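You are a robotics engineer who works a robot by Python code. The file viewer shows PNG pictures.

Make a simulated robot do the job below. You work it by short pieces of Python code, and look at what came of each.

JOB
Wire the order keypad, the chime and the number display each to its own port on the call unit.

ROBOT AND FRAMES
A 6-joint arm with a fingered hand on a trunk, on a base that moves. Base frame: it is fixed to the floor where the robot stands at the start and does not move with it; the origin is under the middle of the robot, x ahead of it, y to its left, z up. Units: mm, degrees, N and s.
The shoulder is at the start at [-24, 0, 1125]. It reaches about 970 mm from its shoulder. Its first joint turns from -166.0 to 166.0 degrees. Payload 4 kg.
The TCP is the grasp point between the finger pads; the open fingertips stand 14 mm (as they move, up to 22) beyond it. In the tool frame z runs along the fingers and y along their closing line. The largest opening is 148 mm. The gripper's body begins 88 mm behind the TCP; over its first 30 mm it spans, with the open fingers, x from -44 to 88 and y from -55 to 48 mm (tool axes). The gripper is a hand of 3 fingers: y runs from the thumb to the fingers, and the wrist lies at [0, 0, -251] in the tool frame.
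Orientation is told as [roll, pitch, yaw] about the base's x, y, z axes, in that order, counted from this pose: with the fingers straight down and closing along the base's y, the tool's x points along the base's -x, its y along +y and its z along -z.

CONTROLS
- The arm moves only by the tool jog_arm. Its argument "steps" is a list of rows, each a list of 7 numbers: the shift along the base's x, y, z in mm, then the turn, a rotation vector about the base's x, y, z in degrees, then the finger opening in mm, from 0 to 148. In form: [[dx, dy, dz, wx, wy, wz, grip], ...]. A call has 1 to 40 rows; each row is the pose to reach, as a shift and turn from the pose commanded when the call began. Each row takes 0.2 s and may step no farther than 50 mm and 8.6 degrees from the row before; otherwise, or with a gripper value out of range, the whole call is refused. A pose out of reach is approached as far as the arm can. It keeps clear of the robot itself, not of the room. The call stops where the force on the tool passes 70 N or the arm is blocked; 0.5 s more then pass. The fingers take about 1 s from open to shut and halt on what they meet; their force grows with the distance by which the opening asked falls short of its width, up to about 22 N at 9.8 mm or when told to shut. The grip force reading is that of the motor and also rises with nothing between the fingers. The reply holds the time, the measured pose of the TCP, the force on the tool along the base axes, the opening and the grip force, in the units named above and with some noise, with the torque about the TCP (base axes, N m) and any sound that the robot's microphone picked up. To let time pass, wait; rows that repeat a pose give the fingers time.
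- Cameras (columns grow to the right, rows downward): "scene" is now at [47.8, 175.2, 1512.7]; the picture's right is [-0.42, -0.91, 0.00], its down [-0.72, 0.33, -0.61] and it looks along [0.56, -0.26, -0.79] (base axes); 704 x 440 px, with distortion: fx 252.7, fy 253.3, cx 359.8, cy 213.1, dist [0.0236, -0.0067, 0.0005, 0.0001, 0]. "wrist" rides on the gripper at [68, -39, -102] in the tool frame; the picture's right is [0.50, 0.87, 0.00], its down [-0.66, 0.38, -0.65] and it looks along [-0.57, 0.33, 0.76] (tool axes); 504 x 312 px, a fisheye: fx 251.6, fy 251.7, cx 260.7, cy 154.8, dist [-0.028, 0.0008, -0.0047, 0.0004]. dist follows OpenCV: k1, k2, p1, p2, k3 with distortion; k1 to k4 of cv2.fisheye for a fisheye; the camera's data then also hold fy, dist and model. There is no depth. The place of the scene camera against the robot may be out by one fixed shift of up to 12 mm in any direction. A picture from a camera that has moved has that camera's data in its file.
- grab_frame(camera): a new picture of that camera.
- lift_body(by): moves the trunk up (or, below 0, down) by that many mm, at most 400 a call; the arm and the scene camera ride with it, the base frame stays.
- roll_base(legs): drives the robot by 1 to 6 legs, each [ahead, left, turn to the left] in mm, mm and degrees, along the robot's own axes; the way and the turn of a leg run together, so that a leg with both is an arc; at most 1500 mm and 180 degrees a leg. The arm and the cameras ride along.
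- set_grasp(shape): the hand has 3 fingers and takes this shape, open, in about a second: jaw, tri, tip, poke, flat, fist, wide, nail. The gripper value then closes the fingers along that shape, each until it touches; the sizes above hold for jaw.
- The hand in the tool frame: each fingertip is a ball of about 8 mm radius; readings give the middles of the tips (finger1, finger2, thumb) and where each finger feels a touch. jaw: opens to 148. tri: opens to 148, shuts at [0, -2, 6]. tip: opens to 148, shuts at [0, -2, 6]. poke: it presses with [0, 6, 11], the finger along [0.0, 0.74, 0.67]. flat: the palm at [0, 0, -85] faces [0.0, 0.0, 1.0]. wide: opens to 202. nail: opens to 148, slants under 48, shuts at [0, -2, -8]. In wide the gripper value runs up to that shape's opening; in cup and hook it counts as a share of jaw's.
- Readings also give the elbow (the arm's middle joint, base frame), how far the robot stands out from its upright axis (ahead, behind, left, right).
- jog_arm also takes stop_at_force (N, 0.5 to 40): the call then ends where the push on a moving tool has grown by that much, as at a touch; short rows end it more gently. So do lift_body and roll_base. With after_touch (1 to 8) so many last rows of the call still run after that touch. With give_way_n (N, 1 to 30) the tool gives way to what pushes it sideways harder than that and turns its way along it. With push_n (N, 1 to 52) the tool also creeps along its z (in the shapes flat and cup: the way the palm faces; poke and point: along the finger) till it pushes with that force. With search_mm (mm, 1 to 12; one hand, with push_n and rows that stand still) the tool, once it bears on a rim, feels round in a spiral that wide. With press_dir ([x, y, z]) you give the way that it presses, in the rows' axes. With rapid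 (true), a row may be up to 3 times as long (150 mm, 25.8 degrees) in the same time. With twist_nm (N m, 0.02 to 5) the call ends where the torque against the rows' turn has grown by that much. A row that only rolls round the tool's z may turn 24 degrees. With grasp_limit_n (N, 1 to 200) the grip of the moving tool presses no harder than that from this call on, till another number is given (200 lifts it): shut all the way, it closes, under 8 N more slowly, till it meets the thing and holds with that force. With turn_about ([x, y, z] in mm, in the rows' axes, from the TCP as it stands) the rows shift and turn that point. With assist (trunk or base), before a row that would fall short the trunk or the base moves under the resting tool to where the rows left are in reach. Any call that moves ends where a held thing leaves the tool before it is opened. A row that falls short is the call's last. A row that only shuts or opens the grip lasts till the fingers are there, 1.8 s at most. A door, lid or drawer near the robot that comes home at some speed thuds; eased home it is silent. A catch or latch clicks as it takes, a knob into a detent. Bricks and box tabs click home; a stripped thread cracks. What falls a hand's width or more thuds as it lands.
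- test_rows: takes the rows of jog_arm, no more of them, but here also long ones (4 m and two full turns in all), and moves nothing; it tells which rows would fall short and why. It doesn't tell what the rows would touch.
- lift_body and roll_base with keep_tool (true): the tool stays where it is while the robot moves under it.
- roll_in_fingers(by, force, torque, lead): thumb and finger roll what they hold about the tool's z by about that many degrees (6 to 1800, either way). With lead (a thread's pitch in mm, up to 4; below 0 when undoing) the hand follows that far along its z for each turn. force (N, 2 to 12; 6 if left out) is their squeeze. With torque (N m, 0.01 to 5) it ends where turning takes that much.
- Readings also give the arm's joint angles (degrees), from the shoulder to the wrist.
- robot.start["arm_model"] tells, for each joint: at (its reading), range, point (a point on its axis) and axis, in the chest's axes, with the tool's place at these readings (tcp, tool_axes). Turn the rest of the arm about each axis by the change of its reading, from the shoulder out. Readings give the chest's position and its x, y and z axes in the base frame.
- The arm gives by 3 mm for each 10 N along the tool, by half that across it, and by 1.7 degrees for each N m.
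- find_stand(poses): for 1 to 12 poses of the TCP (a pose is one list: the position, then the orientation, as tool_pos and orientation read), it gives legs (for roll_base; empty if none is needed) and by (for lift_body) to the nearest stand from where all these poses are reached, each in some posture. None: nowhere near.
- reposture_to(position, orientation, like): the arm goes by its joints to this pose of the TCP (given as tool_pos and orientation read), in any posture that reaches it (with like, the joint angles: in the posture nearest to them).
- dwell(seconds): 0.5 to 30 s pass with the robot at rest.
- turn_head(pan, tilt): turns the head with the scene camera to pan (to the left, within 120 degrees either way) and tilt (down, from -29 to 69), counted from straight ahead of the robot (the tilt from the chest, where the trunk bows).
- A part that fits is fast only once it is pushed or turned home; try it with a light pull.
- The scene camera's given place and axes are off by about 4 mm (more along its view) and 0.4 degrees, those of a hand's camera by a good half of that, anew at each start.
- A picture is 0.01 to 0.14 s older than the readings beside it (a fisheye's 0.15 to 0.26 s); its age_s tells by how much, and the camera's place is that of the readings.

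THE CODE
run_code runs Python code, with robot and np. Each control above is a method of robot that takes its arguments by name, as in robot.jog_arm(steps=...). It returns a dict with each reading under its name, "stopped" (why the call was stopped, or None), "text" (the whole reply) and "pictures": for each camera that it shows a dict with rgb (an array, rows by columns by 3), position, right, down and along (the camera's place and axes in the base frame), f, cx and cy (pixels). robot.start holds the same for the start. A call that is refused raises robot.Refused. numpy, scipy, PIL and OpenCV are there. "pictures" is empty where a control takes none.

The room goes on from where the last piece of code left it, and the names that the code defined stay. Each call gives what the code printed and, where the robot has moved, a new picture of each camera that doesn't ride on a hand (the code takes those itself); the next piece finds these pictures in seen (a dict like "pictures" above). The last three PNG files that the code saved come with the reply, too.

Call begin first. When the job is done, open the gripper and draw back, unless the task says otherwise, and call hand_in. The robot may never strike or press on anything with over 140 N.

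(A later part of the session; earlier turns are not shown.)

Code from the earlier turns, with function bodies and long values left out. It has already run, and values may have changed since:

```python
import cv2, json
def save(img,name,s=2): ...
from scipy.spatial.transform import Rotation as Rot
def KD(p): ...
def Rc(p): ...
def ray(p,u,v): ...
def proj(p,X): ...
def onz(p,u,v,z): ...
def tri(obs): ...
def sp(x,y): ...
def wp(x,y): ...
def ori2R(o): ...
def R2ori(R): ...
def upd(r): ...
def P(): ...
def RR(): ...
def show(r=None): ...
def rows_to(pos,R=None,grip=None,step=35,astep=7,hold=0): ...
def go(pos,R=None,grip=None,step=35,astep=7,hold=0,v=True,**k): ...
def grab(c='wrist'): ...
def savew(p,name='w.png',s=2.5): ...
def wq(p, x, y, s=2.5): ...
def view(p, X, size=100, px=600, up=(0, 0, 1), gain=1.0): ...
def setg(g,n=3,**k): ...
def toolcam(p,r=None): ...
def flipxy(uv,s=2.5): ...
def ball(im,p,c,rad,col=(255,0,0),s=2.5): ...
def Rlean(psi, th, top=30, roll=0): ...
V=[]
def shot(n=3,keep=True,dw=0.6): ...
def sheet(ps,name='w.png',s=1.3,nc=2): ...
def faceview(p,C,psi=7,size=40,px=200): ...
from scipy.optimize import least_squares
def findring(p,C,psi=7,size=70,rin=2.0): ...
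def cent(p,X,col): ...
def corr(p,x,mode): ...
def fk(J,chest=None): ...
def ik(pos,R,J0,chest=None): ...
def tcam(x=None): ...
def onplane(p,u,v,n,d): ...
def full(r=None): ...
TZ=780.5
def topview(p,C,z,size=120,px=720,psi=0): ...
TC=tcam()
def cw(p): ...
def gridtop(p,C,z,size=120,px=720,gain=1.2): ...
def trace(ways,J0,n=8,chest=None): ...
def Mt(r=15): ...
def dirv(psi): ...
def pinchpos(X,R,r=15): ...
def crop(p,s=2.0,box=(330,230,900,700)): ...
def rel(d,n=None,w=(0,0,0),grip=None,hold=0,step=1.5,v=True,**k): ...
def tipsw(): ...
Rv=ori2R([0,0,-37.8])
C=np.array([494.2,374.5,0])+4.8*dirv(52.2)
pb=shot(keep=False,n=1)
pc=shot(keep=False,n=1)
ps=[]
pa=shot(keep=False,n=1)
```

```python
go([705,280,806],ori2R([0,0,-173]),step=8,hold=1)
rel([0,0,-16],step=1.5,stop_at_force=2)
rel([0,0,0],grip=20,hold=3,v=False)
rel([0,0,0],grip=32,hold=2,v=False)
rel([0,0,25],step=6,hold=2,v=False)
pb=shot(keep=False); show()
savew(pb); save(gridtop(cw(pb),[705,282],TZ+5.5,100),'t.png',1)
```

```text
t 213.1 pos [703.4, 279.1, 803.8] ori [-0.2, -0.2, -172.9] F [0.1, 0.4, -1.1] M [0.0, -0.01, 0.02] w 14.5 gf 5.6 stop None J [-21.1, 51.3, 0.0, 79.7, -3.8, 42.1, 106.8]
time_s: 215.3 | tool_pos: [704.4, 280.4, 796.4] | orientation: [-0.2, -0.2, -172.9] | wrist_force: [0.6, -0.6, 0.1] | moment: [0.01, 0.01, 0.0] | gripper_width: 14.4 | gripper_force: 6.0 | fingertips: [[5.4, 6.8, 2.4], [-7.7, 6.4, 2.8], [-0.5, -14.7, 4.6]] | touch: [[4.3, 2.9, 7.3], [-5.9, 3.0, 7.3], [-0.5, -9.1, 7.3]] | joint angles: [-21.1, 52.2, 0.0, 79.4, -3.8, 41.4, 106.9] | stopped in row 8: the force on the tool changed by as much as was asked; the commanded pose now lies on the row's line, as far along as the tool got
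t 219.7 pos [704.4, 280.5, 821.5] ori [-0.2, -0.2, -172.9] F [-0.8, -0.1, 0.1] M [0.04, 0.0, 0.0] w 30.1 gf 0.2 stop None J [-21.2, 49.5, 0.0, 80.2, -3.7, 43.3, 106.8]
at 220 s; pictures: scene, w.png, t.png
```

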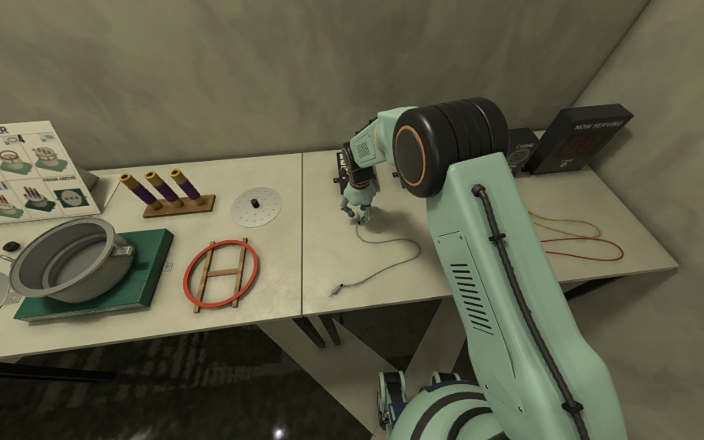

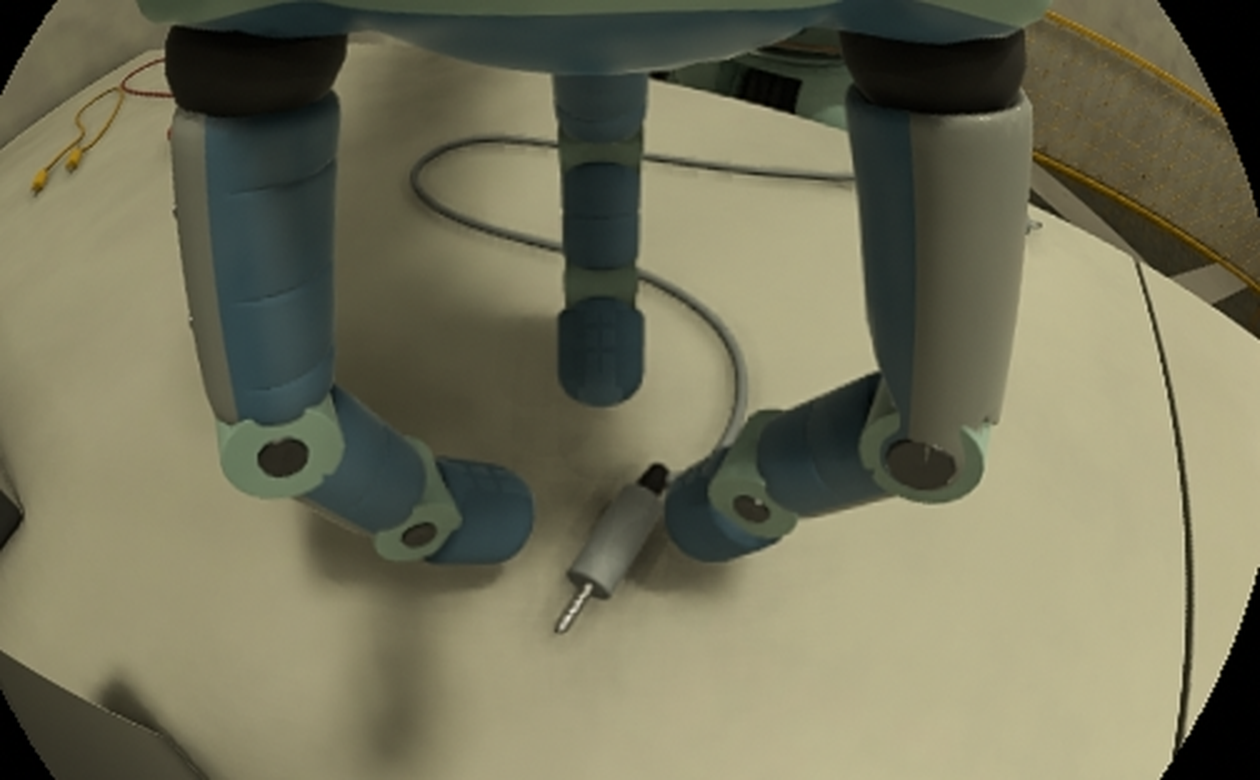

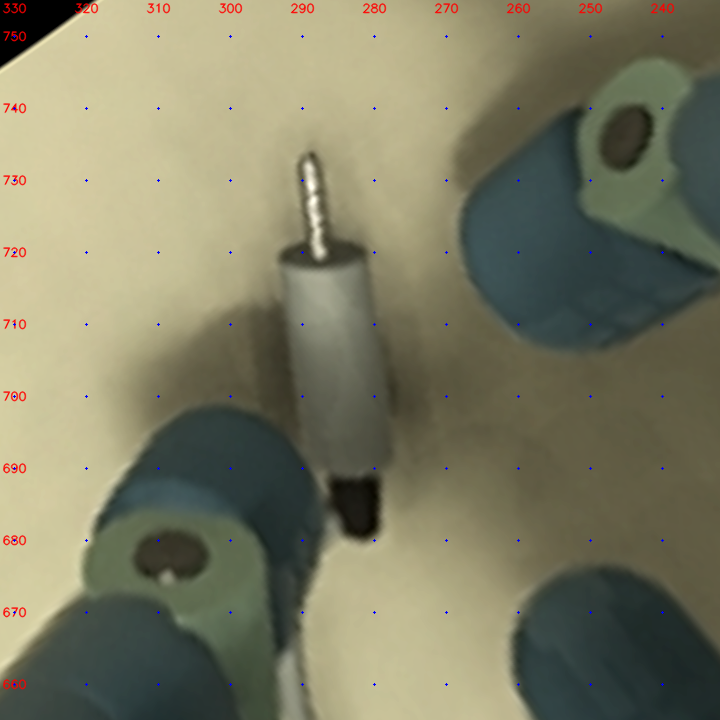

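```python
go([660,275,950],ori2R([0,0,-160]),grip=24)
psi=7.3; Rg=Rlean(psi,55)
J,e=ik([690,280,940],Rg,[-25,40,0,115,25,-45,48]); print(J,e)
r=upd(robot.reposture_to(position=[690,280,940],orientation=[float(x) for x in R2ori(Rg)],like=[float(x) for x in J])); show()
G=np.array([690,283.5,TZ+5.5])+dirv(psi)*8
go(pinchpos(G+[0,0,40],Rg,13),Rg,hold=1,step=25)
go(pinchpos(G+[0,0,14],Rg,13),Rg,hold=2,step=8)
pb=shot(keep=False)
save(np.hstack([crop(pb,1.53)[:720],gridtop(cw(pb),[705,282],TZ+5.5,80)[:719]]),'w.png',1)
print(tipsw())
```

```text
t 221.0 pos [662.4, 275.3, 949.9] ori [0.1, 0.4, -160.3] F [0.7, 0.1, 0.2] M [0.0, -0.01, 0.03] w 22.7 gf 0.0 stop None J [-23.1, 31.6, 0.0, 90.9, -4.1, 50.0, 96.0]
[-29.5  29.4   0.  126.9  31.6 -41.4  45.2] 4.400068211060628e-12
t 223.3 pos [689.6, 279.8, 941.6] ori [35.2, 45.1, -127.7] F [-0.1, 0.2, 0.5] M [0.01, 0.01, -0.01] w 23.9 gf 0.1 stop None J [-29.4, 29.3, 0.0, 127.1, 31.4, -41.3, 45.4]
t 224.8 pos [696.6, 285.4, 833.3] ori [35.8, 45.5, -127.4] F [-0.5, 0.8, 0.0] M [0.02, 0.0, 0.03] w 23.9 gf 0.0 stop None J [-28.8, 46.8, 0.0, 120.9, 25.6, -51.6, 53.0]
t 226.0 pos [697.7, 283.7, 807.5] ori [35.3, 45.0, -127.8] F [0.1, 0.3, 0.6] M [0.02, 0.0, -0.02] w 23.9 gf 0.0 stop None J [-28.4, 50.4, 0.0, 119.0, 24.6, -52.6, 54.0]
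[array([714.1, 285.4, 819.3]), array([698.5, 266. , 796.6]), array([694.6, 300.5, 795.8])]
at 227 s; pictures: scene, w.png
```

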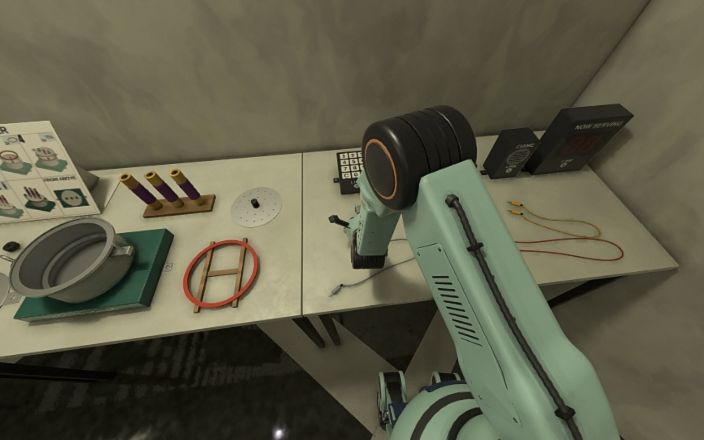

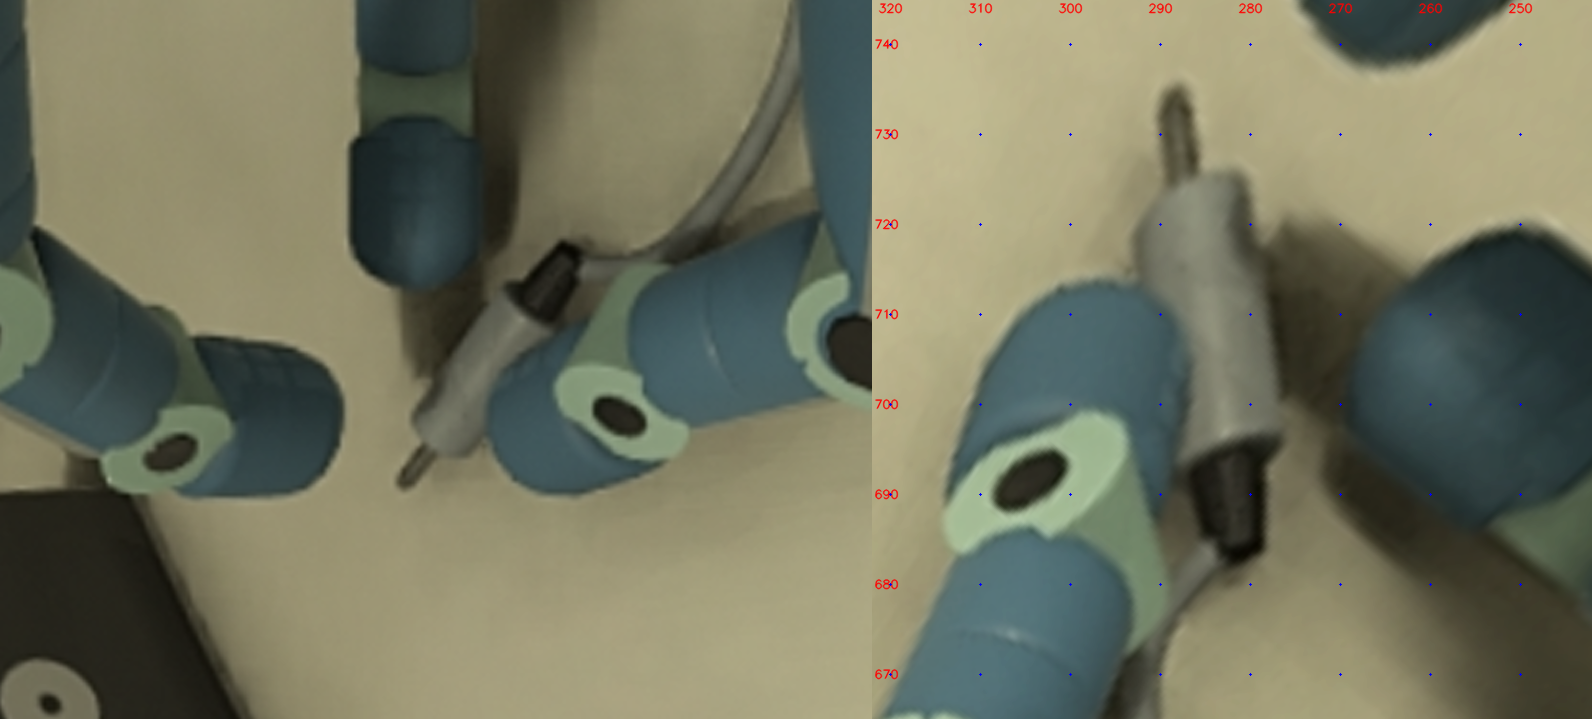

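```python
G=np.array([700,283.2,TZ+5.5]); Rg=Rlean(psi,55,roll=2.5)
go(pinchpos(G+[0,0,9],Rg,13),Rg,hold=2,step=3,grip=20)
rel([0,0,0],grip=16.5,hold=2,v=False)
rel([0,0,-9],step=1,stop_at_force=3)
pa=shot(keep=False,n=1)
rel([0,0,-1.2],n=1,grip=0,hold=5,grasp_limit_n=3)
pb=shot(keep=False,n=1); full()
rel([0,0,8],step=2,hold=1)
pc=shot(keep=False,n=1); full()
save(np.hstack([crop(q,1.4,(420,300,800,620)) for q in(pa,pb,pc)]),'w.png',1)
```

```text
t 227.8 pos [697.9, 282.8, 806.0] ori [33.2, 46.9, -129.4] F [-0.5, -0.3, 0.1] M [-0.02, 0.01, 0.0] w 20.1 gf 0.0 stop None J [-27.4, 50.9, 0.0, 119.0, 21.6, -53.3, 57.4]
time_s: 231.0 | tool_pos: [697.7, 281.9, 797.6] | orientation: [33.1, 46.9, -129.1] | wrist_force: [-0.6, -0.2, 1.3] | moment: [-0.03, 0.0, -0.03] | gripper_width: 16.2 | gripper_force: 0.1 | fingertips: [[14.3, 8.4, 6.2], [-12.7, 7.8, 6.2], [0.1, -15.9, 5.8]] | touch: [-, [-20.7, 7.1, 11.3], -] | joint angles: [-27.2, 52.0, 0.0, 118.5, 21.3, -53.8, 57.6] | stopped in row 9: the force on the tool changed by as much as was asked; the commanded pose now lies on the row's line, as far along as the tool got
time_s: 232.9 | tool_pos: [699.5, 282.8, 797.2] | orientation: [33.3, 47.0, -129.3] | wrist_force: [-0.1, 1.2, 2.1] | mean force: [-0.11, 0.04, 2.71] | moment: [0.03, -0.02, -0.04] | gripper_width: 10.3 | gripper_force: 2.5 | fingertips: [[4.2, 2.9, 3.7], [-11.3, 7.2, 5.9], [-1.2, -13.1, 5.8]] | touch: [[-0.9, -0.2, 7.7], [-9.0, 2.7, 5.9], [-4.0, -10.5, 9.0]] | joint angles: [-27.1, 52.2, 0.0, 118.2, 21.1, -53.8, 57.7]
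time_s: 233.5 | tool_pos: [699.4, 282.8, 797.2] | orientation: [33.3, 47.0, -129.3] | wrist_force: [0.7, 1.1, 2.1] | mean force: [-0.05, 0.12, 2.36] | moment: [0.01, -0.03, 0.04] | gripper_width: 9.7 | gripper_force: 2.8 | fingertips: [[4.2, 2.9, 3.7], [-11.3, 7.2, 5.9], [-1.2, -13.1, 5.8]] | touch: [[-0.9, 0.2, 7.7], [-9.6, 2.0, 5.9], [-3.8, -10.1, 9.3]] | joint angles: [-27.1, 52.2, 0.0, 118.2, 21.1, -53.8, 57.7]
time_s: 234.6 | tool_pos: [699.6, 282.1, 804.8] | orientation: [33.2, 46.9, -129.3] | wrist_force: [0.5, -0.2, 0.0] | moment: [0.03, 0.04, 0.0] | gripper_width: 9.5 | gripper_force: 3.3 | fingertips: [[4.6, 1.6, 4.3], [-11.3, 7.2, 5.9], [-1.2, -13.1, 5.8]] | touch: [[-2.0, 1.4, 7.3], [-9.5, 1.5, 6.0], [-4.2, -8.4, 6.1]] | joint angles: [-27.2, 51.0, 0.0, 118.9, 21.4, -53.2, 57.4]
time_s: 235.2 | tool_pos: [699.5, 282.2, 804.6] | orientation: [33.2, 46.9, -129.4] | wrist_force: [0.0, -0.2, -0.2] | mean force: [-0.28, -0.07, -0.09] | moment: [-0.03, -0.01, -0.02] | gripper_width: 9.4 | gripper_force: 3.0 | fingertips: [[4.6, 1.6, 4.3], [-11.0, 7.0, 4.9], [-1.2, -13.1, 5.8]] | touch: [[-2.2, 0.0, 7.1], [-9.6, 0.8, 5.9], [-4.4, -7.4, 5.5]] | joint angles: [-27.2, 51.0, 0.0, 118.9, 21.4, -53.2, 57.4]
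at 235 s; pictures: scene, w.png
```

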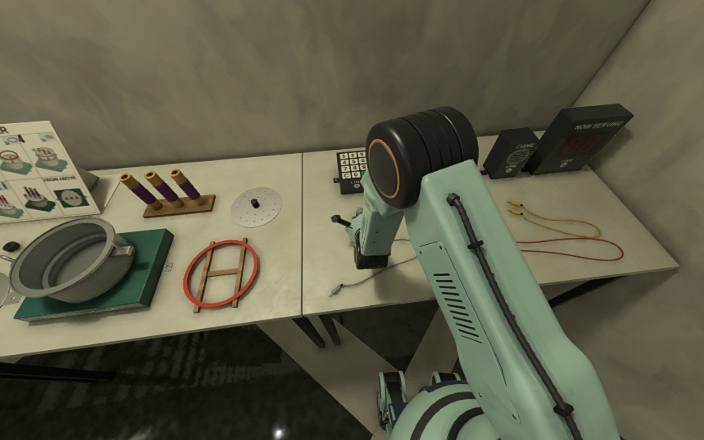

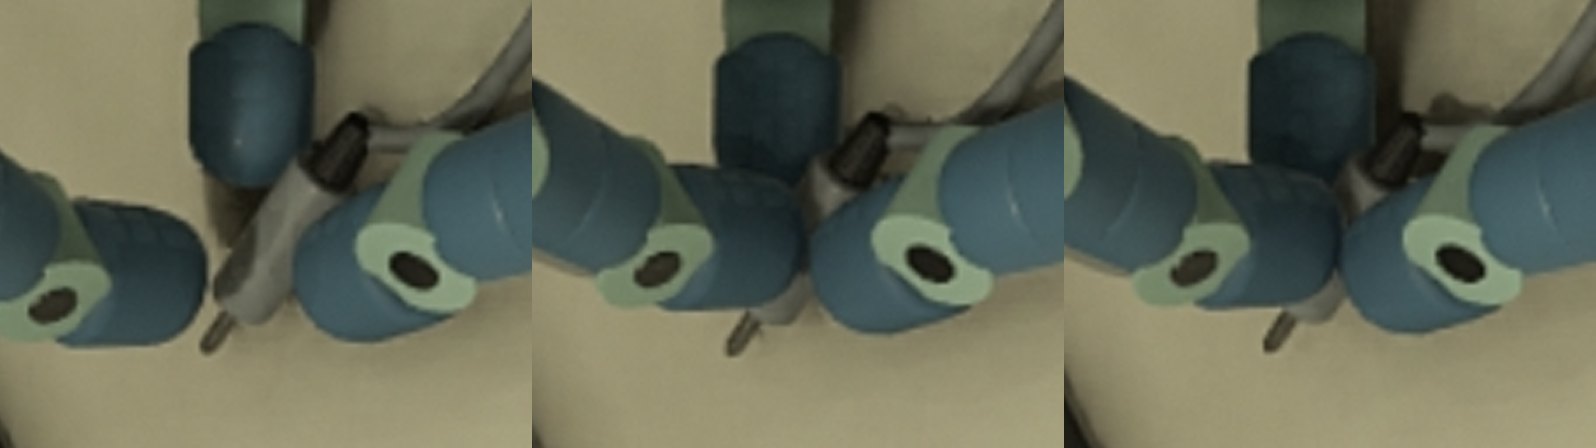

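```python
pT=pb
rel([0,0,30],step=5,hold=1)
pd=shot(keep=False)
def zoom(p,x0,y0,w=120,h=90,s=8,gain=1.3):
    # region in flipped native pixel coords
    im=np.ascontiguousarray(p['rgb'][::-1,::-1][y0:y0+h,x0:x0+w])
    im=cv2.resize(im,None,fx=s,fy=s,interpolation=cv2.INTER_CUBIC); im=np.clip(im.astype(float)*gain,0,255).astype(np.uint8)
    for x in range((x0+9)//10*10,x0+w,10):
        cv2.putText(im,str(x),(int((x-x0+.5)*s)-12,12),0,.4,(255,0,0),1,cv2.LINE_AA)
        for y in range((y0+9)//10*10,y0+h,10): cv2.circle(im,(int((x-x0+.5)*s),int((y-y0+.5)*s)),1,(0,255,255),-1)
    for y in range((y0+9)//10*10,y0+h,10): cv2.putText(im,str(y),(0,int((y-y0+.5)*s)+4),0,.4,(255,0,0),1,cv2.LINE_AA)
    return im
save(np.hstack([zoom(q,205,140,80,95) for q in(pT,pd)]),'z.png',1); savew(pd,s=2)
```

```text
time_s: 236.8 | tool_pos: [698.8, 281.9, 835.9] | orientation: [33.2, 46.9, -129.4] | wrist_force: [-0.6, 0.2, 0.3] | moment: [-0.01, -0.04, 0.01] | gripper_width: 9.4 | gripper_force: 2.8 | fingertips: [[4.6, 1.6, 4.3], [-11.0, 7.0, 4.9], [-1.2, -13.1, 5.8]] | touch: [[-1.9, -0.3, 7.6], [-9.0, 0.5, 5.7], [-4.1, -7.9, 6.4]] | joint angles: [-27.5, 46.2, 0.0, 121.2, 22.4, -50.9, 56.2]
at 237 s; pictures: scene, z.png, w.png
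```

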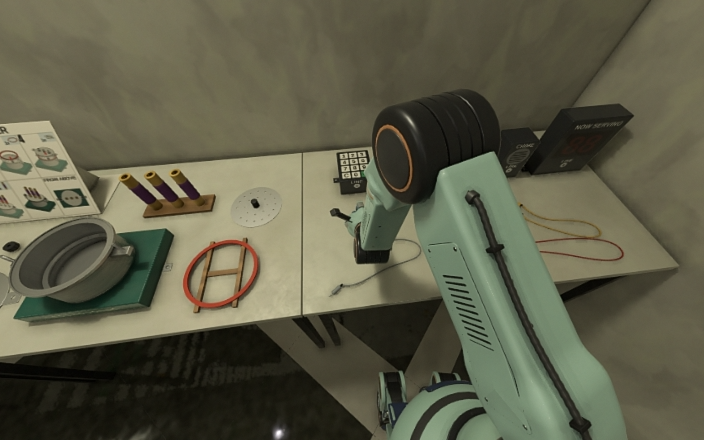

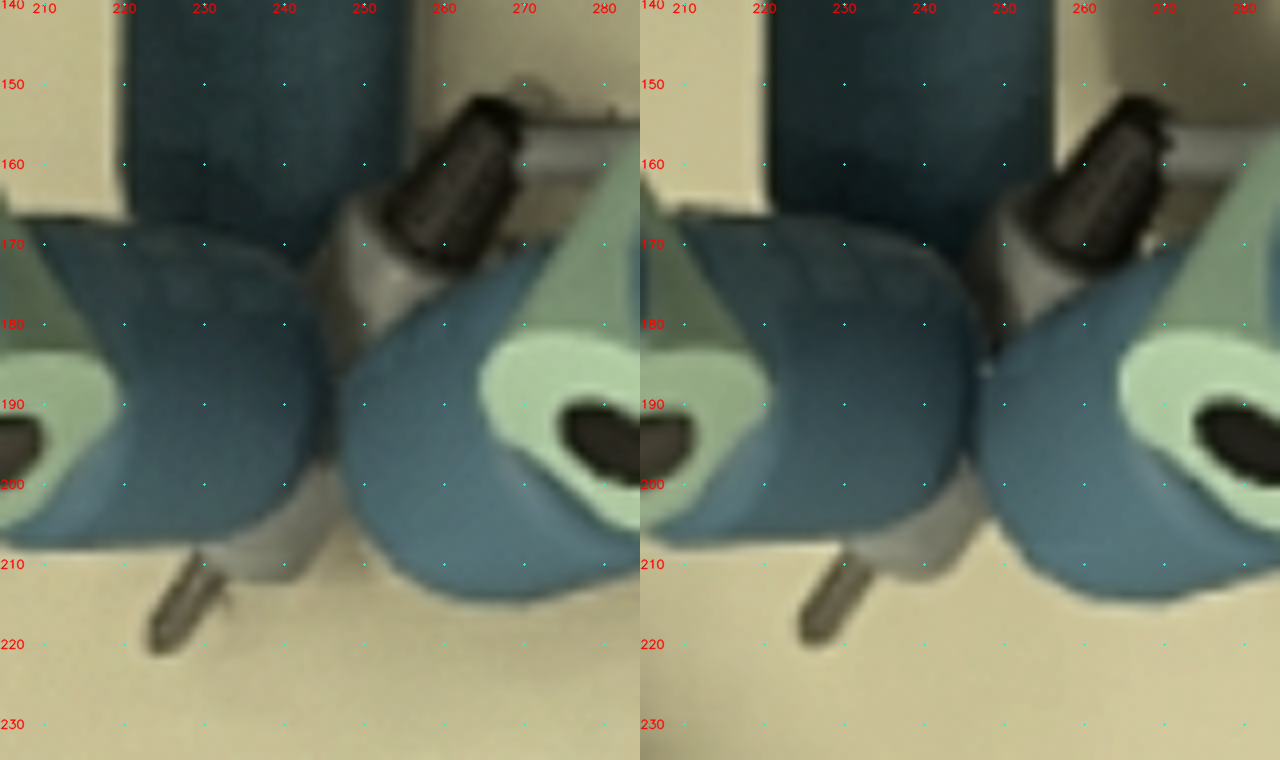

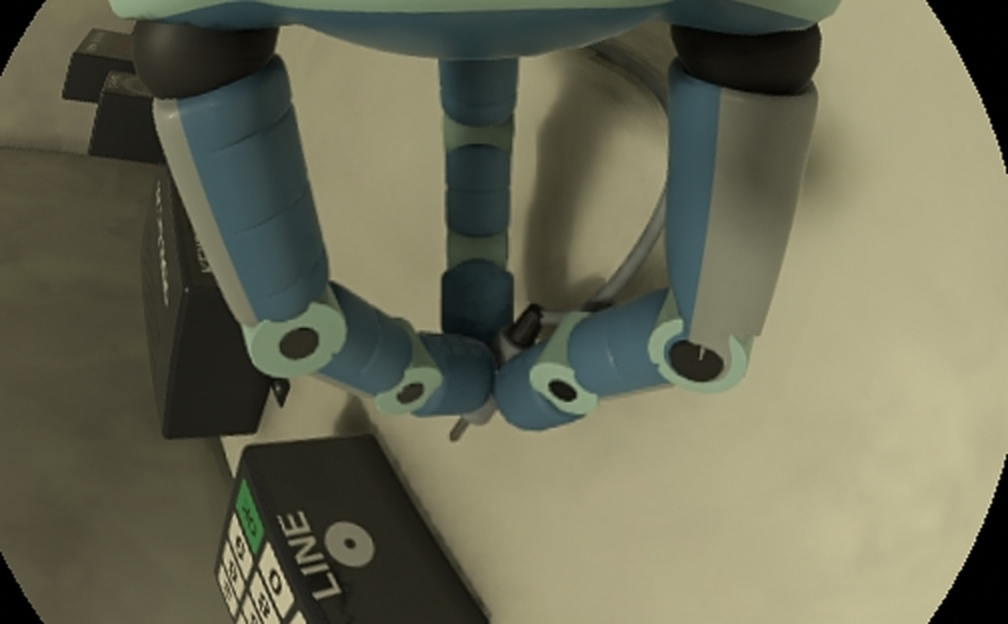

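```python
def fo(p,x,y): return (p,503-x,311-y)
def totool(p,X): return p['tR'].T@(np.array(X)-p['tp'])
def toworld(p,X): return p['tp']+p['tR']@np.array(X)
tipW=onz(*fo(cw(pT),225.2,218.8),TZ+5.5); relW=onz(*fo(cw(pT),266,154.5),TZ+5.5)
print(tipW,relW,np.linalg.norm(tipW-relW),np.degrees(np.arctan2(*(tipW-relW)[[1,0]])))
tip0=totool(pT,tipW); rel0=totool(pT,relW); print(tip0,rel0)
# in-hand update: keep lateral coordinate
lat=pT['tR'].T@dirv(psi+90)
tipT=onplane(*fo(TC,226.9,217.6),lat,lat@tip0); relT=onplane(*fo(TC,267,154.5),lat,lat@rel0)
print(tipT,relT,RR()@(tipT-relT))
obs=[]
for q in (pb,pd,V[9]):
    X,sc=findring(cw(q),[822,294,826],size=60); print(X,sc)
    if sc>.85: obs.append((cw(q),*proj(cw(q),X)[0]))
print(tri(obs))
```

```text
[735.5 287.8 786. ] [686.3 278.6 786. ] 50.06084276847979 10.520405956369391
[10.   5.8 36.4] [-16.   -5.8  -4.8]
[ 8.9  5.2 36. ] [-16.7  -6.1  -4.3] [48.2  9.  -0.1]
[822.5 290.1 825.7] 0.9755976
[822.6 289.3 824.7] 0.97471535
[822.  293.7 825.5] 0.96169114
(array([817.4, 291. , 827.4]), array([0.4, 0.4, 0.1]))
at 237 s; pictures: none, as the robot has not moved
```

```python
save(np.hstack([gridtop(cw(q),[815,292],TZ,130,520,1.5) for q in (V[8],V[9],pd)]),'t.png',1)
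```

```text
at 237 s; pictures: t.png
```

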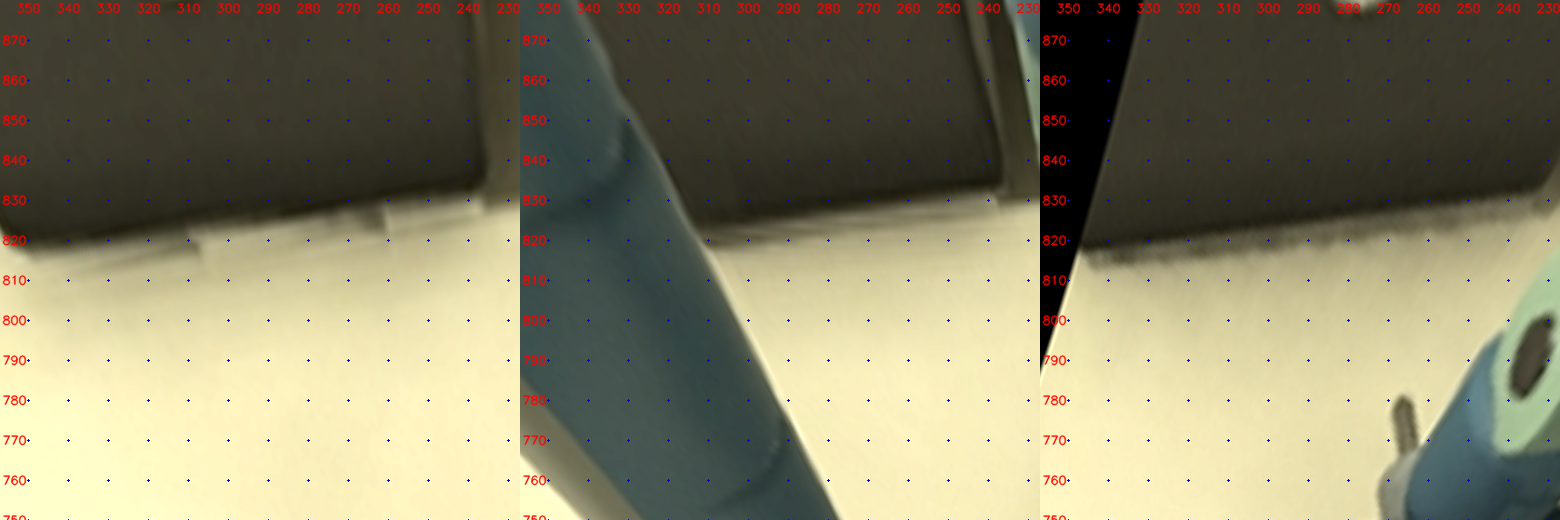

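```python
PSI=7.2; F=dirv(PSI); L=dirv(PSI+90); U=np.array([0,0,1.])
axT=(tipT-relT)/np.linalg.norm(tipT-relT)
def alignR(axT,R=None,f=None):
    R=RR() if R is None else R; f=F if f is None else f
    a=R@axT; c=np.cross(a,f); ang=np.arcsin(np.linalg.norm(c))
    return Rot.from_rotvec(c/max(np.linalg.norm(c),1e-9)*ang).as_matrix()@R
Ri=alignR(axT)
C=np.array([822,290.5,825.5])
go(C-F*45-Ri@tipT,Ri,step=8,hold=1)
p1=shot(keep=False)
go(C-F*16-Ri@tipT,Ri,step=5,hold=1)
p2=shot(keep=False); full()
obs=[]
for q in (pd,p1,p2):
    X,sc=findring(cw(q),C,size=50); print(X,sc)
    if sc>.8: obs.append((cw(q),*proj(cw(q),X)[0]))
print(tri(obs))
save(np.hstack([zoom(q,170,150,110,120,6) for q in(p1,p2)]),'z.png',1)
```

```text
t 239.1 pos [740.8, 283.3, 836.7] ori [33.2, 47.0, -132.4] F [0.4, -0.3, -0.4] M [-0.02, -0.02, 0.03] w 9.1 gf 3.1 stop None J [-26.4, 47.6, 0.0, 113.3, 27.0, -45.3, 52.4]
t 241.4 pos [771.0, 285.8, 838.8] ori [33.2, 46.8, -133.0] F [0.0, -0.2, 0.2] M [-0.01, 0.04, 0.03] w 8.7 gf 3.4 stop None J [-25.3, 49.0, 0.0, 107.7, 28.3, -41.4, 49.9]
time_s: 242.0 | tool_pos: [771.0, 285.9, 838.9] | orientation: [33.2, 47.0, -132.9] | wrist_force: [-0.3, -0.4, -0.7] | mean force: [0.16, 0.19, -0.1] | moment: [-0.01, 0.03, 0.01] | gripper_width: 8.7 | gripper_force: 3.0 | fingertips: [[4.6, 1.6, 4.3], [-10.6, 8.7, 5.4], [-1.2, -13.1, 5.8]] | touch: [[-1.2, -2.4, 6.7], [-10.3, 0.7, 7.3], [-4.3, -8.1, 6.1]] | joint angles: [-25.3, 49.0, 0.0, 107.7, 28.3, -41.4, 49.9]
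[822.1 289.6 825. ] 0.97624755
[822.1 289.6 822.8] 0.96267354
[822.1 289.6 823.2] 0.9294138
(array([818.4, 290.9, 826.4]), array([0.7, 0.7, 0.4]))
at 242 s; pictures: scene, z.png
```

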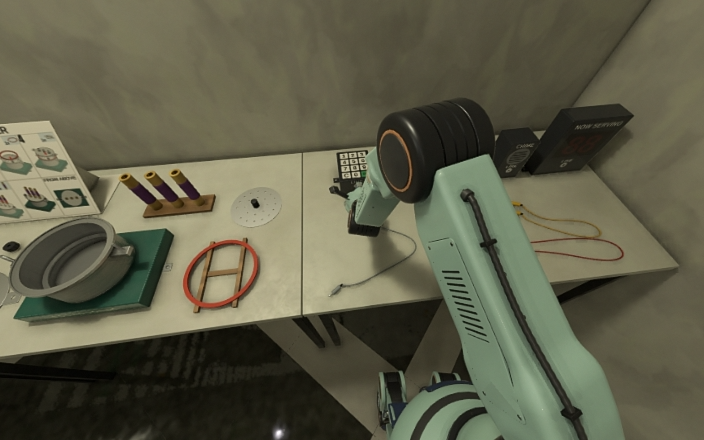

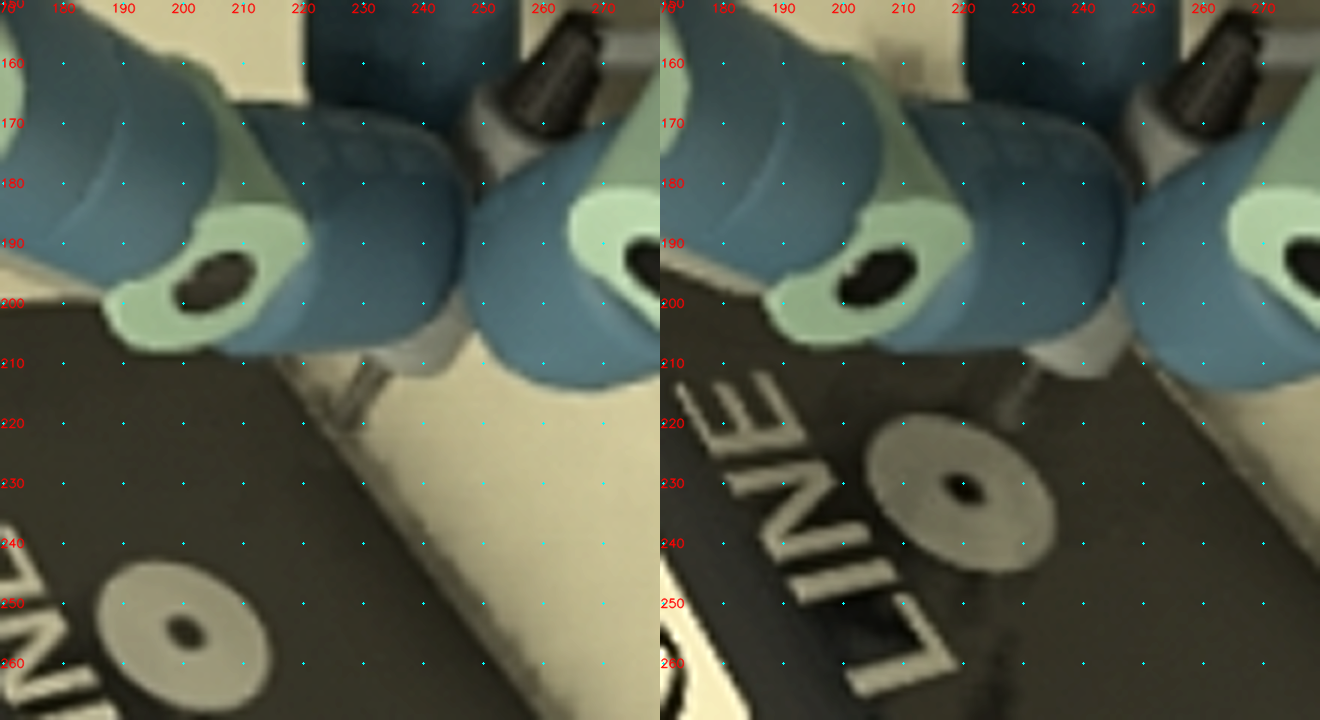

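```python
from scipy.ndimage import map_coordinates
def ringedges(p,C,f=None,R=11.0):
    f=F if f is None else f; l=np.cross(U,f); g=p['rgb'].astype(float); lum=g.mean(2); pts=[]
    rs=np.arange(R-3.5,R+3.5,0.1)
    for a in np.radians(np.arange(0,360,6)):
        Q=C+rs[:,None]*(np.cos(a)*l+np.sin(a)*U); uv=proj(p,Q)
        v=map_coordinates(lum,[uv[:,1],uv[:,0]],order=3,prefilter=False,mode='nearest')
        col=np.array([map_coordinates(g[...,k],[uv[:,1],uv[:,0]],order=1,mode='nearest') for k in range(3)])
        if (col[2]>col[0]*1.02).any(): continue
        hi,lo=v[:10].mean(),v[-10:].mean()
        if hi<lo*1.35 or v[:10].std()>0.06*(hi-lo)+1 or v[-10:].std()>0.06*(hi-lo)+1: continue
        t=(hi+lo)/2; k=np.argmax(v<t); 
        if k==0: continue
        s=(v[k-1]-t)/(v[k-1]-v[k]); pts.append(uv[k-1]*(1-s)+uv[k]*s)
    return np.array(pts)
def ringfit(p,C,f=None,R=11.0,free=True):
    f=F if f is None else f; C=np.array(C,float); l=np.cross(U,f); C0=C.copy()
    for it in range(2):
        pts=ringedges(p,C,f,R)
        if len(pts)<12: return C,len(pts),9
        rays=np.array([ray(p,u,v)[1] for u,v in pts]); o=p['position']
        def mk(x): return C+x[0]*l+x[1]*U+(x[2]*f if free else 0)
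        def res(x):
            c=mk(x); Q=o+rays*((c-o)@f/(rays@f))[:,None]; return np.linalg.norm(Q-c,axis=1)-R
        s=least_squares(res,[0,0,0],loss='soft_l1',f_scale=.15); C=mk(s.x)
    return C,len(pts),float(np.sqrt(np.mean(s.fun**2)))
np.set_printoptions(precision=2)
for q in (V[8],V[9],pb,pd,p1,p2):
    X,sc=findring(cw(q),C,size=50); c,n,e=ringfit(cw(q),X); print(c,n,round(e,2),round(c@F,1),round(np.linalg.norm(c-cw(q)['position'])))
```

```text
[817.11 292.07 827.3 ] 58 0.13 847.3 313
[819.37 292.27 826.53] 51 0.18 849.5 236
[818.53 291.04 827.01] 58 0.05 848.6 206
[818.18 290.47 827.09] 58 0.06 848.1 220
[817.43 291.21 826.28] 58 0.06 847.5 185
[818.04 291.41 827.05] 59 0.12 848.1 164
at 242 s; pictures: none, as the robot has not moved
```

```python
def status(p,tipT,C,f=None,pr=True):
    f=F if f is None else f
    X,sc=findring(cw(p),C,size=40)
    if sc<0.6: X=C
    c,n,e=ringfit(cw(p),X,f); d=c-toworld(p,tipT); l=np.cross(U,f)
    if pr: print('ring',c,n,round(e,2),'hole-tip fwd/left/up',np.array([d@f,d@l,d[2]]))
    return c,d
def mark(p,c,tipT,x0=195,y0=190,w=60,h=60,s=10,gain=1.8):
    im=zoom(p,x0,y0,w,h,s,gain)
    def xy(X): uv=proj(cw(p),X); return np.stack([(503-uv[:,0]-x0+.5)*s,(311-uv[:,1]-y0+.5)*s],1)
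    t=toworld(p,tipT); a=p['tR']@axT
    for X,col in((c,(0,255,0)),(t,(255,0,0))):
        cv2.drawMarker(im,tuple(int(v) for v in xy(X)[0]),col,cv2.MARKER_CROSS,10,1)
    q=xy(np.array([c,c-F*14])); cv2.line(im,tuple(int(v) for v in q[0]),tuple(int(v) for v in q[1]),(0,255,0),1)
    return im
C,d=status(p2,tipT,C)
rel(d-F*6.5,step=2,hold=2)
p3=shot(keep=False); C,d=status(p3,tipT,C)
save(np.hstack([mark(p2,C,tipT),mark(p3,C,tipT)]),'z.png',1)
```

```text
ring [818.04 291.41 827.05] 59 0.12 hole-tip fwd/left/up [11.97  1.36  0.17]
time_s: 243.1 | tool_pos: [777.8, 286.8, 838.1] | orientation: [33.2, 47.0, -132.9] | wrist_force: [-0.2, 0.6, 0.4] | mean force: [0.49, 0.09, -0.31] | moment: [0.0, 0.0, -0.01] | gripper_width: 8.7 | gripper_force: 2.9 | fingertips: [[4.6, 1.6, 4.3], [-10.6, 8.7, 5.4], [-1.2, -13.1, 5.8]] | touch: [[-1.3, -1.9, 7.2], [-9.9, 1.5, 7.6], [-4.3, -8.2, 6.2]] | joint angles: [-25.2, 49.3, 0.0, 106.5, 28.7, -40.6, 49.3]
ring [818.61 290.59 826.58] 51 0.18 hole-tip fwd/left/up [5.67 0.43 0.6 ]
at 244 s; pictures: scene, z.png
```

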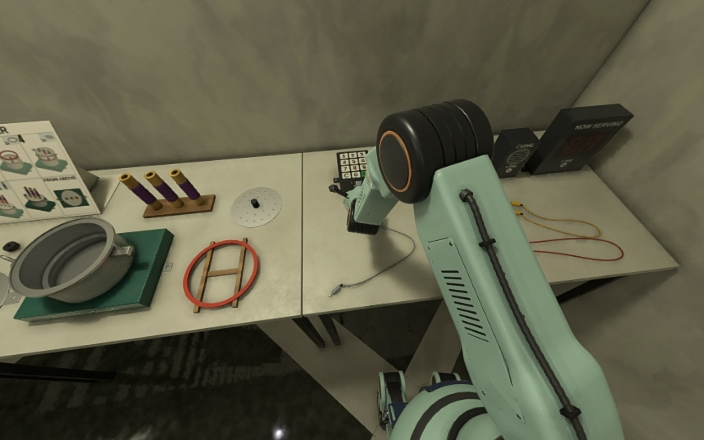

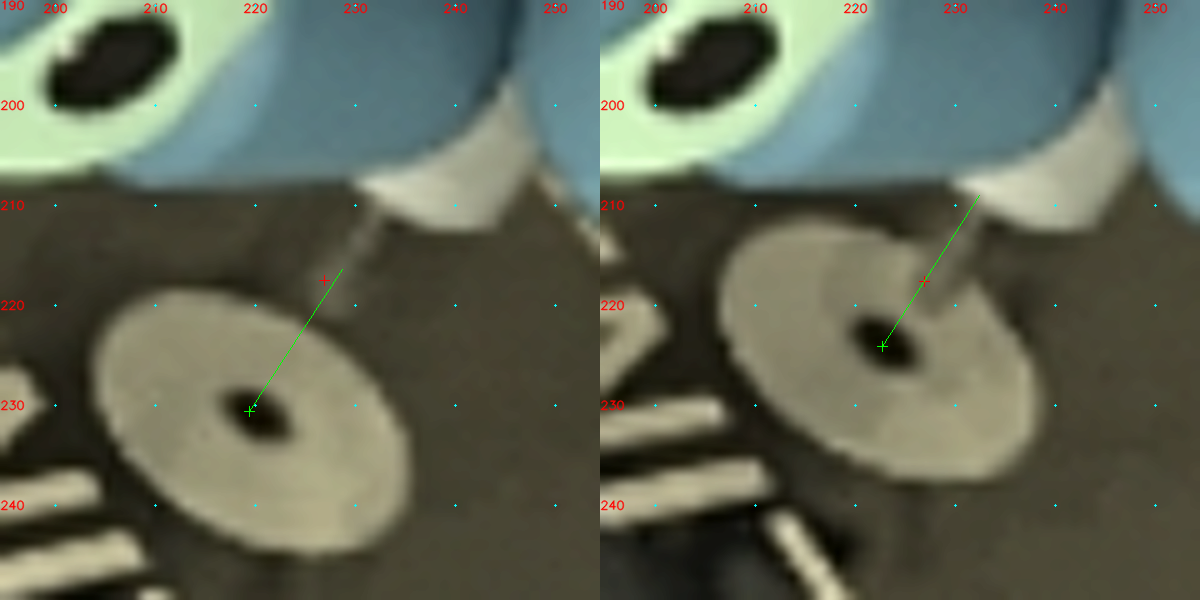

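```python
tipT=onplane(*fo(TC,227.6,218.4),lat,lat@tip0)
C,d=status(p3,tipT,C)
rel(d-F*(d@F)+F*1.5,n=2,hold=2,v=False)
p4=shot(keep=False); C,d=status(p4,tipT,C)
rel(F*7,step=0.5,stop_at_force=1.5)
p5=shot(keep=False); full(); C5,d=status(p5,tipT,C)
save(np.hstack([mark(p4,C,tipT),mark(p5,C5,tipT)]),'z.png',1)
```

```text
ring [818.61 290.59 826.58] 51 0.18 hole-tip fwd/left/up [4.59 0.49 1.88]
ring [818.   291.52 827.42] 46 0.19 hole-tip fwd/left/up [ 3.18 -0.21  1.11]
time_s: 248.4 | tool_pos: [785.9, 288.6, 839.9] | orientation: [33.2, 46.9, -132.9] | wrist_force: [-0.2, -1.1, 0.4] | moment: [0.02, 0.04, 0.0] | gripper_width: 9.7 | gripper_force: 3.2 | fingertips: [[2.1, 1.6, 2.6], [-10.7, 7.1, 6.4], [-1.2, -13.1, 5.8]] | touch: [-, [-10.5, 0.8, 6.5], [-4.7, -8.6, 5.6]] | joint angles: [-24.9, 49.5, 0.0, 105.1, 29.0, -39.5, 48.5]
time_s: 249.0 | tool_pos: [785.9, 288.5, 840.0] | orientation: [33.3, 46.8, -133.0] | wrist_force: [-0.6, -0.4, -0.6] | mean force: [-0.82, -0.28, -0.21] | moment: [-0.04, -0.01, 0.01] | gripper_width: 9.1 | gripper_force: 3.0 | fingertips: [[2.1, 1.6, 2.6], [-9.4, 8.3, 6.5], [-1.2, -13.1, 5.8]] | touch: [-, [-8.3, 2.3, 7.3], [-4.7, -8.4, 5.5]] | joint angles: [-24.9, 49.4, 0.0, 105.1, 29.0, -39.5, 48.5]
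ring [819.15 291.56 826.77] 36 0.09 hole-tip fwd/left/up [-3.07  0.87  0.13]
at 249 s; pictures: scene, z.png
```

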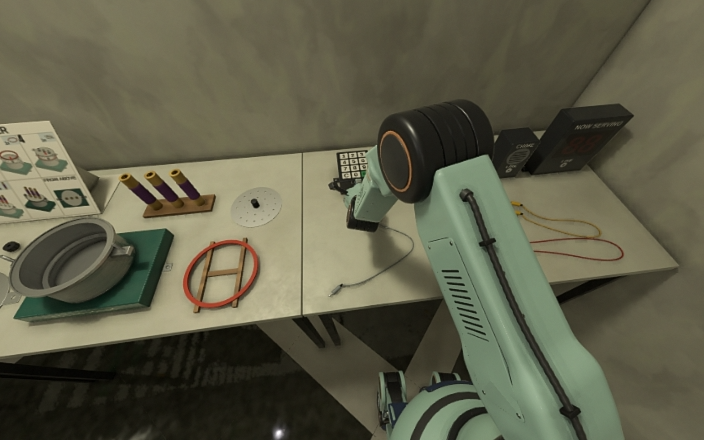

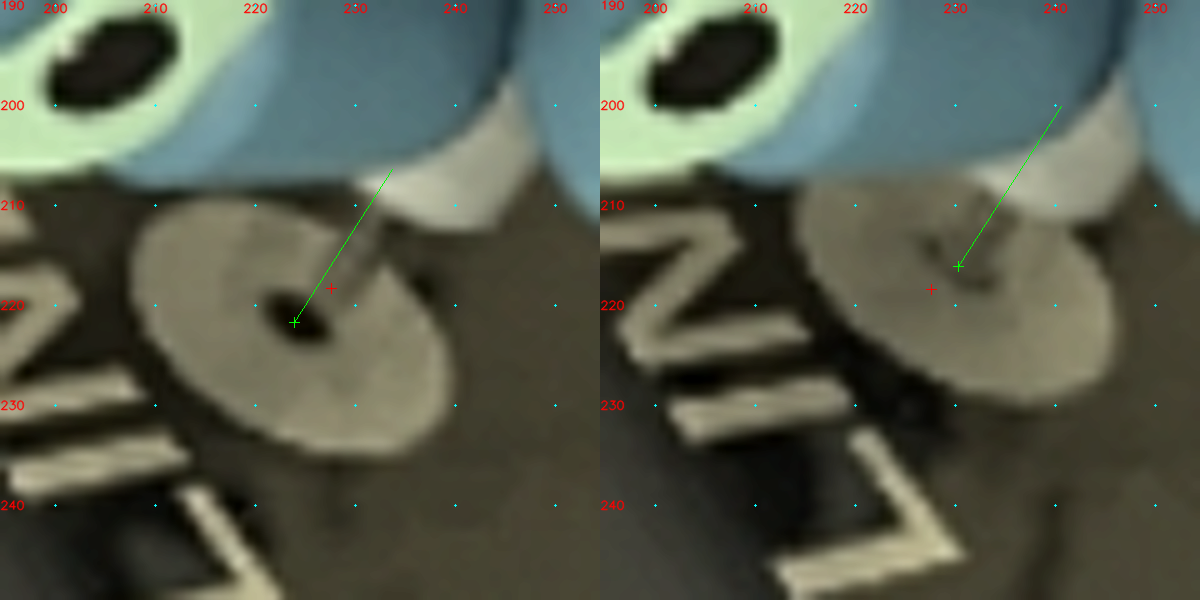

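```python
rel(F*3,step=0.5,stop_at_force=3,hold=0)
p6=shot(keep=False); full(); C6,d=status(p6,tipT,C)
rel(F*3,step=0.5,stop_at_force=3,hold=0)
p7=shot(keep=False); full(); C7,d=status(p7,tipT,C)
save(np.hstack([zoom(q,200,140,85,100,6,1.6) for q in(p5,p6,p7)]),'z.png',1)
```

```text
time_s: 250.8 | tool_pos: [788.1, 289.0, 839.5] | orientation: [33.3, 46.8, -133.0] | wrist_force: [0.2, -0.4, -0.4] | moment: [-0.01, 0.01, 0.02] | gripper_width: 0.1 | gripper_force: 3.0 | fingertips: [[3.8, 3.1, 6.6], [-11.3, 6.4, 5.4], [-0.2, -10.1, 7.7]] | joint angles: [-24.9, 49.7, 0.0, 104.4, 29.2, -39.1, 48.2] | stopped in row 6: the held thing left the tool; the commanded pose is now the measured one
time_s: 251.4 | tool_pos: [788.0, 288.9, 839.5] | orientation: [33.3, 46.8, -133.0] | wrist_force: [-0.8, -0.6, -0.6] | mean force: [-0.08, -0.56, -0.1] | moment: [-0.02, 0.02, 0.0] | gripper_width: 0.1 | gripper_force: 2.9 | fingertips: [[3.8, 3.1, 6.6], [-9.0, 5.6, 6.5], [0.3, -7.7, 6.2]] | joint angles: [-24.9, 49.6, 0.0, 104.4, 29.2, -39.1, 48.2]
ring [816.93 291.61 827.21] 29 0.11 hole-tip fwd/left/up [-7.4   1.07  1.07]
time_s: 253.0 | tool_pos: [791.3, 290.0, 839.8] | orientation: [33.3, 46.8, -133.0] | wrist_force: [-0.5, 0.3, 0.2] | moment: [0.02, -0.01, -0.01] | gripper_width: 0.1 | gripper_force: 2.9 | fingertips: [[3.8, 3.1, 6.6], [-9.0, 5.6, 6.5], [0.3, -7.7, 6.2]] | joint angles: [-24.8, 49.8, 0.0, 103.8, 29.3, -38.7, 47.9]
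time_s: 253.6 | tool_pos: [791.3, 289.9, 839.8] | orientation: [33.3, 46.8, -133.0] | wrist_force: [0.2, -0.2, 0.3] | mean force: [-0.25, -0.06, 0.06] | moment: [-0.01, 0.0, 0.01] | gripper_width: 0.1 | gripper_force: 3.3 | fingertips: [[3.8, 3.1, 6.6], [-9.0, 5.6, 6.5], [0.3, -7.7, 6.2]] | joint angles: [-24.8, 49.8, 0.0, 103.8, 29.3, -38.7, 47.9]
ring [816.84 292.48 827.7 ] 25 0.11 hole-tip fwd/left/up [-10.78   1.37   1.26]
at 254 s; pictures: scene, z.png
```

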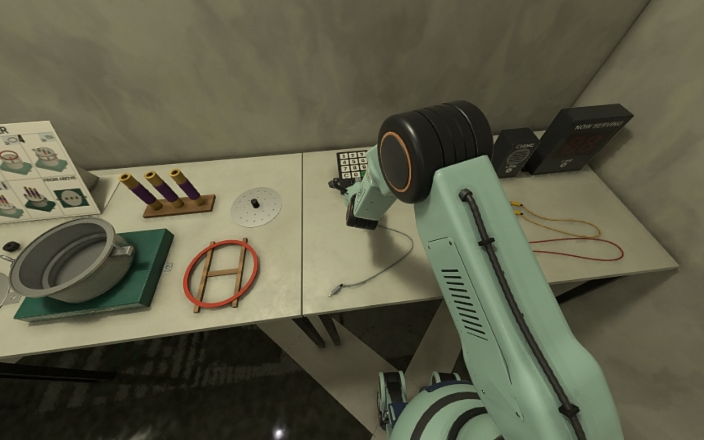

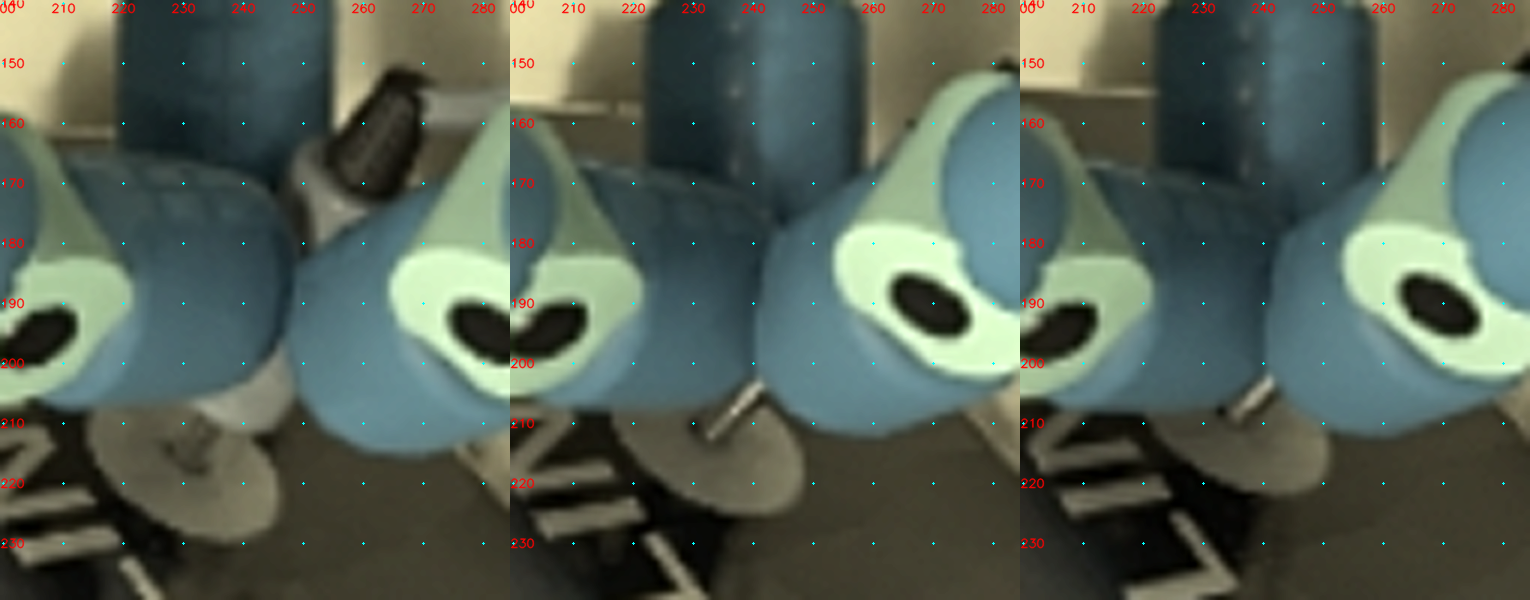

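```python
rel(U*12-F*5,step=3,v=False)
rel(U*10-F*8,step=3,grip=40,hold=4)
p8=shot(keep=False)
savew(p8,s=2); save(zoom(p8,200,130,130,120,6,1.6),'z.png',1)
```

```text
time_s: 256.7 | tool_pos: [778.8, 287.6, 862.0] | orientation: [33.3, 46.8, -133.0] | wrist_force: [0.6, -0.3, 0.4] | mean force: [0.16, -0.05, -0.11] | moment: [-0.01, 0.01, 0.0] | gripper_width: 39.9 | gripper_force: 0.1 | fingertips: [[24.3, 13.5, 6.3], [-24.5, 14.9, 5.6], [0.2, -28.0, 6.5]] | joint angles: [-25.4, 46.1, 0.0, 107.6, 30.2, -38.9, 47.6]
at 257 s; pictures: scene, w.png, z.png
```

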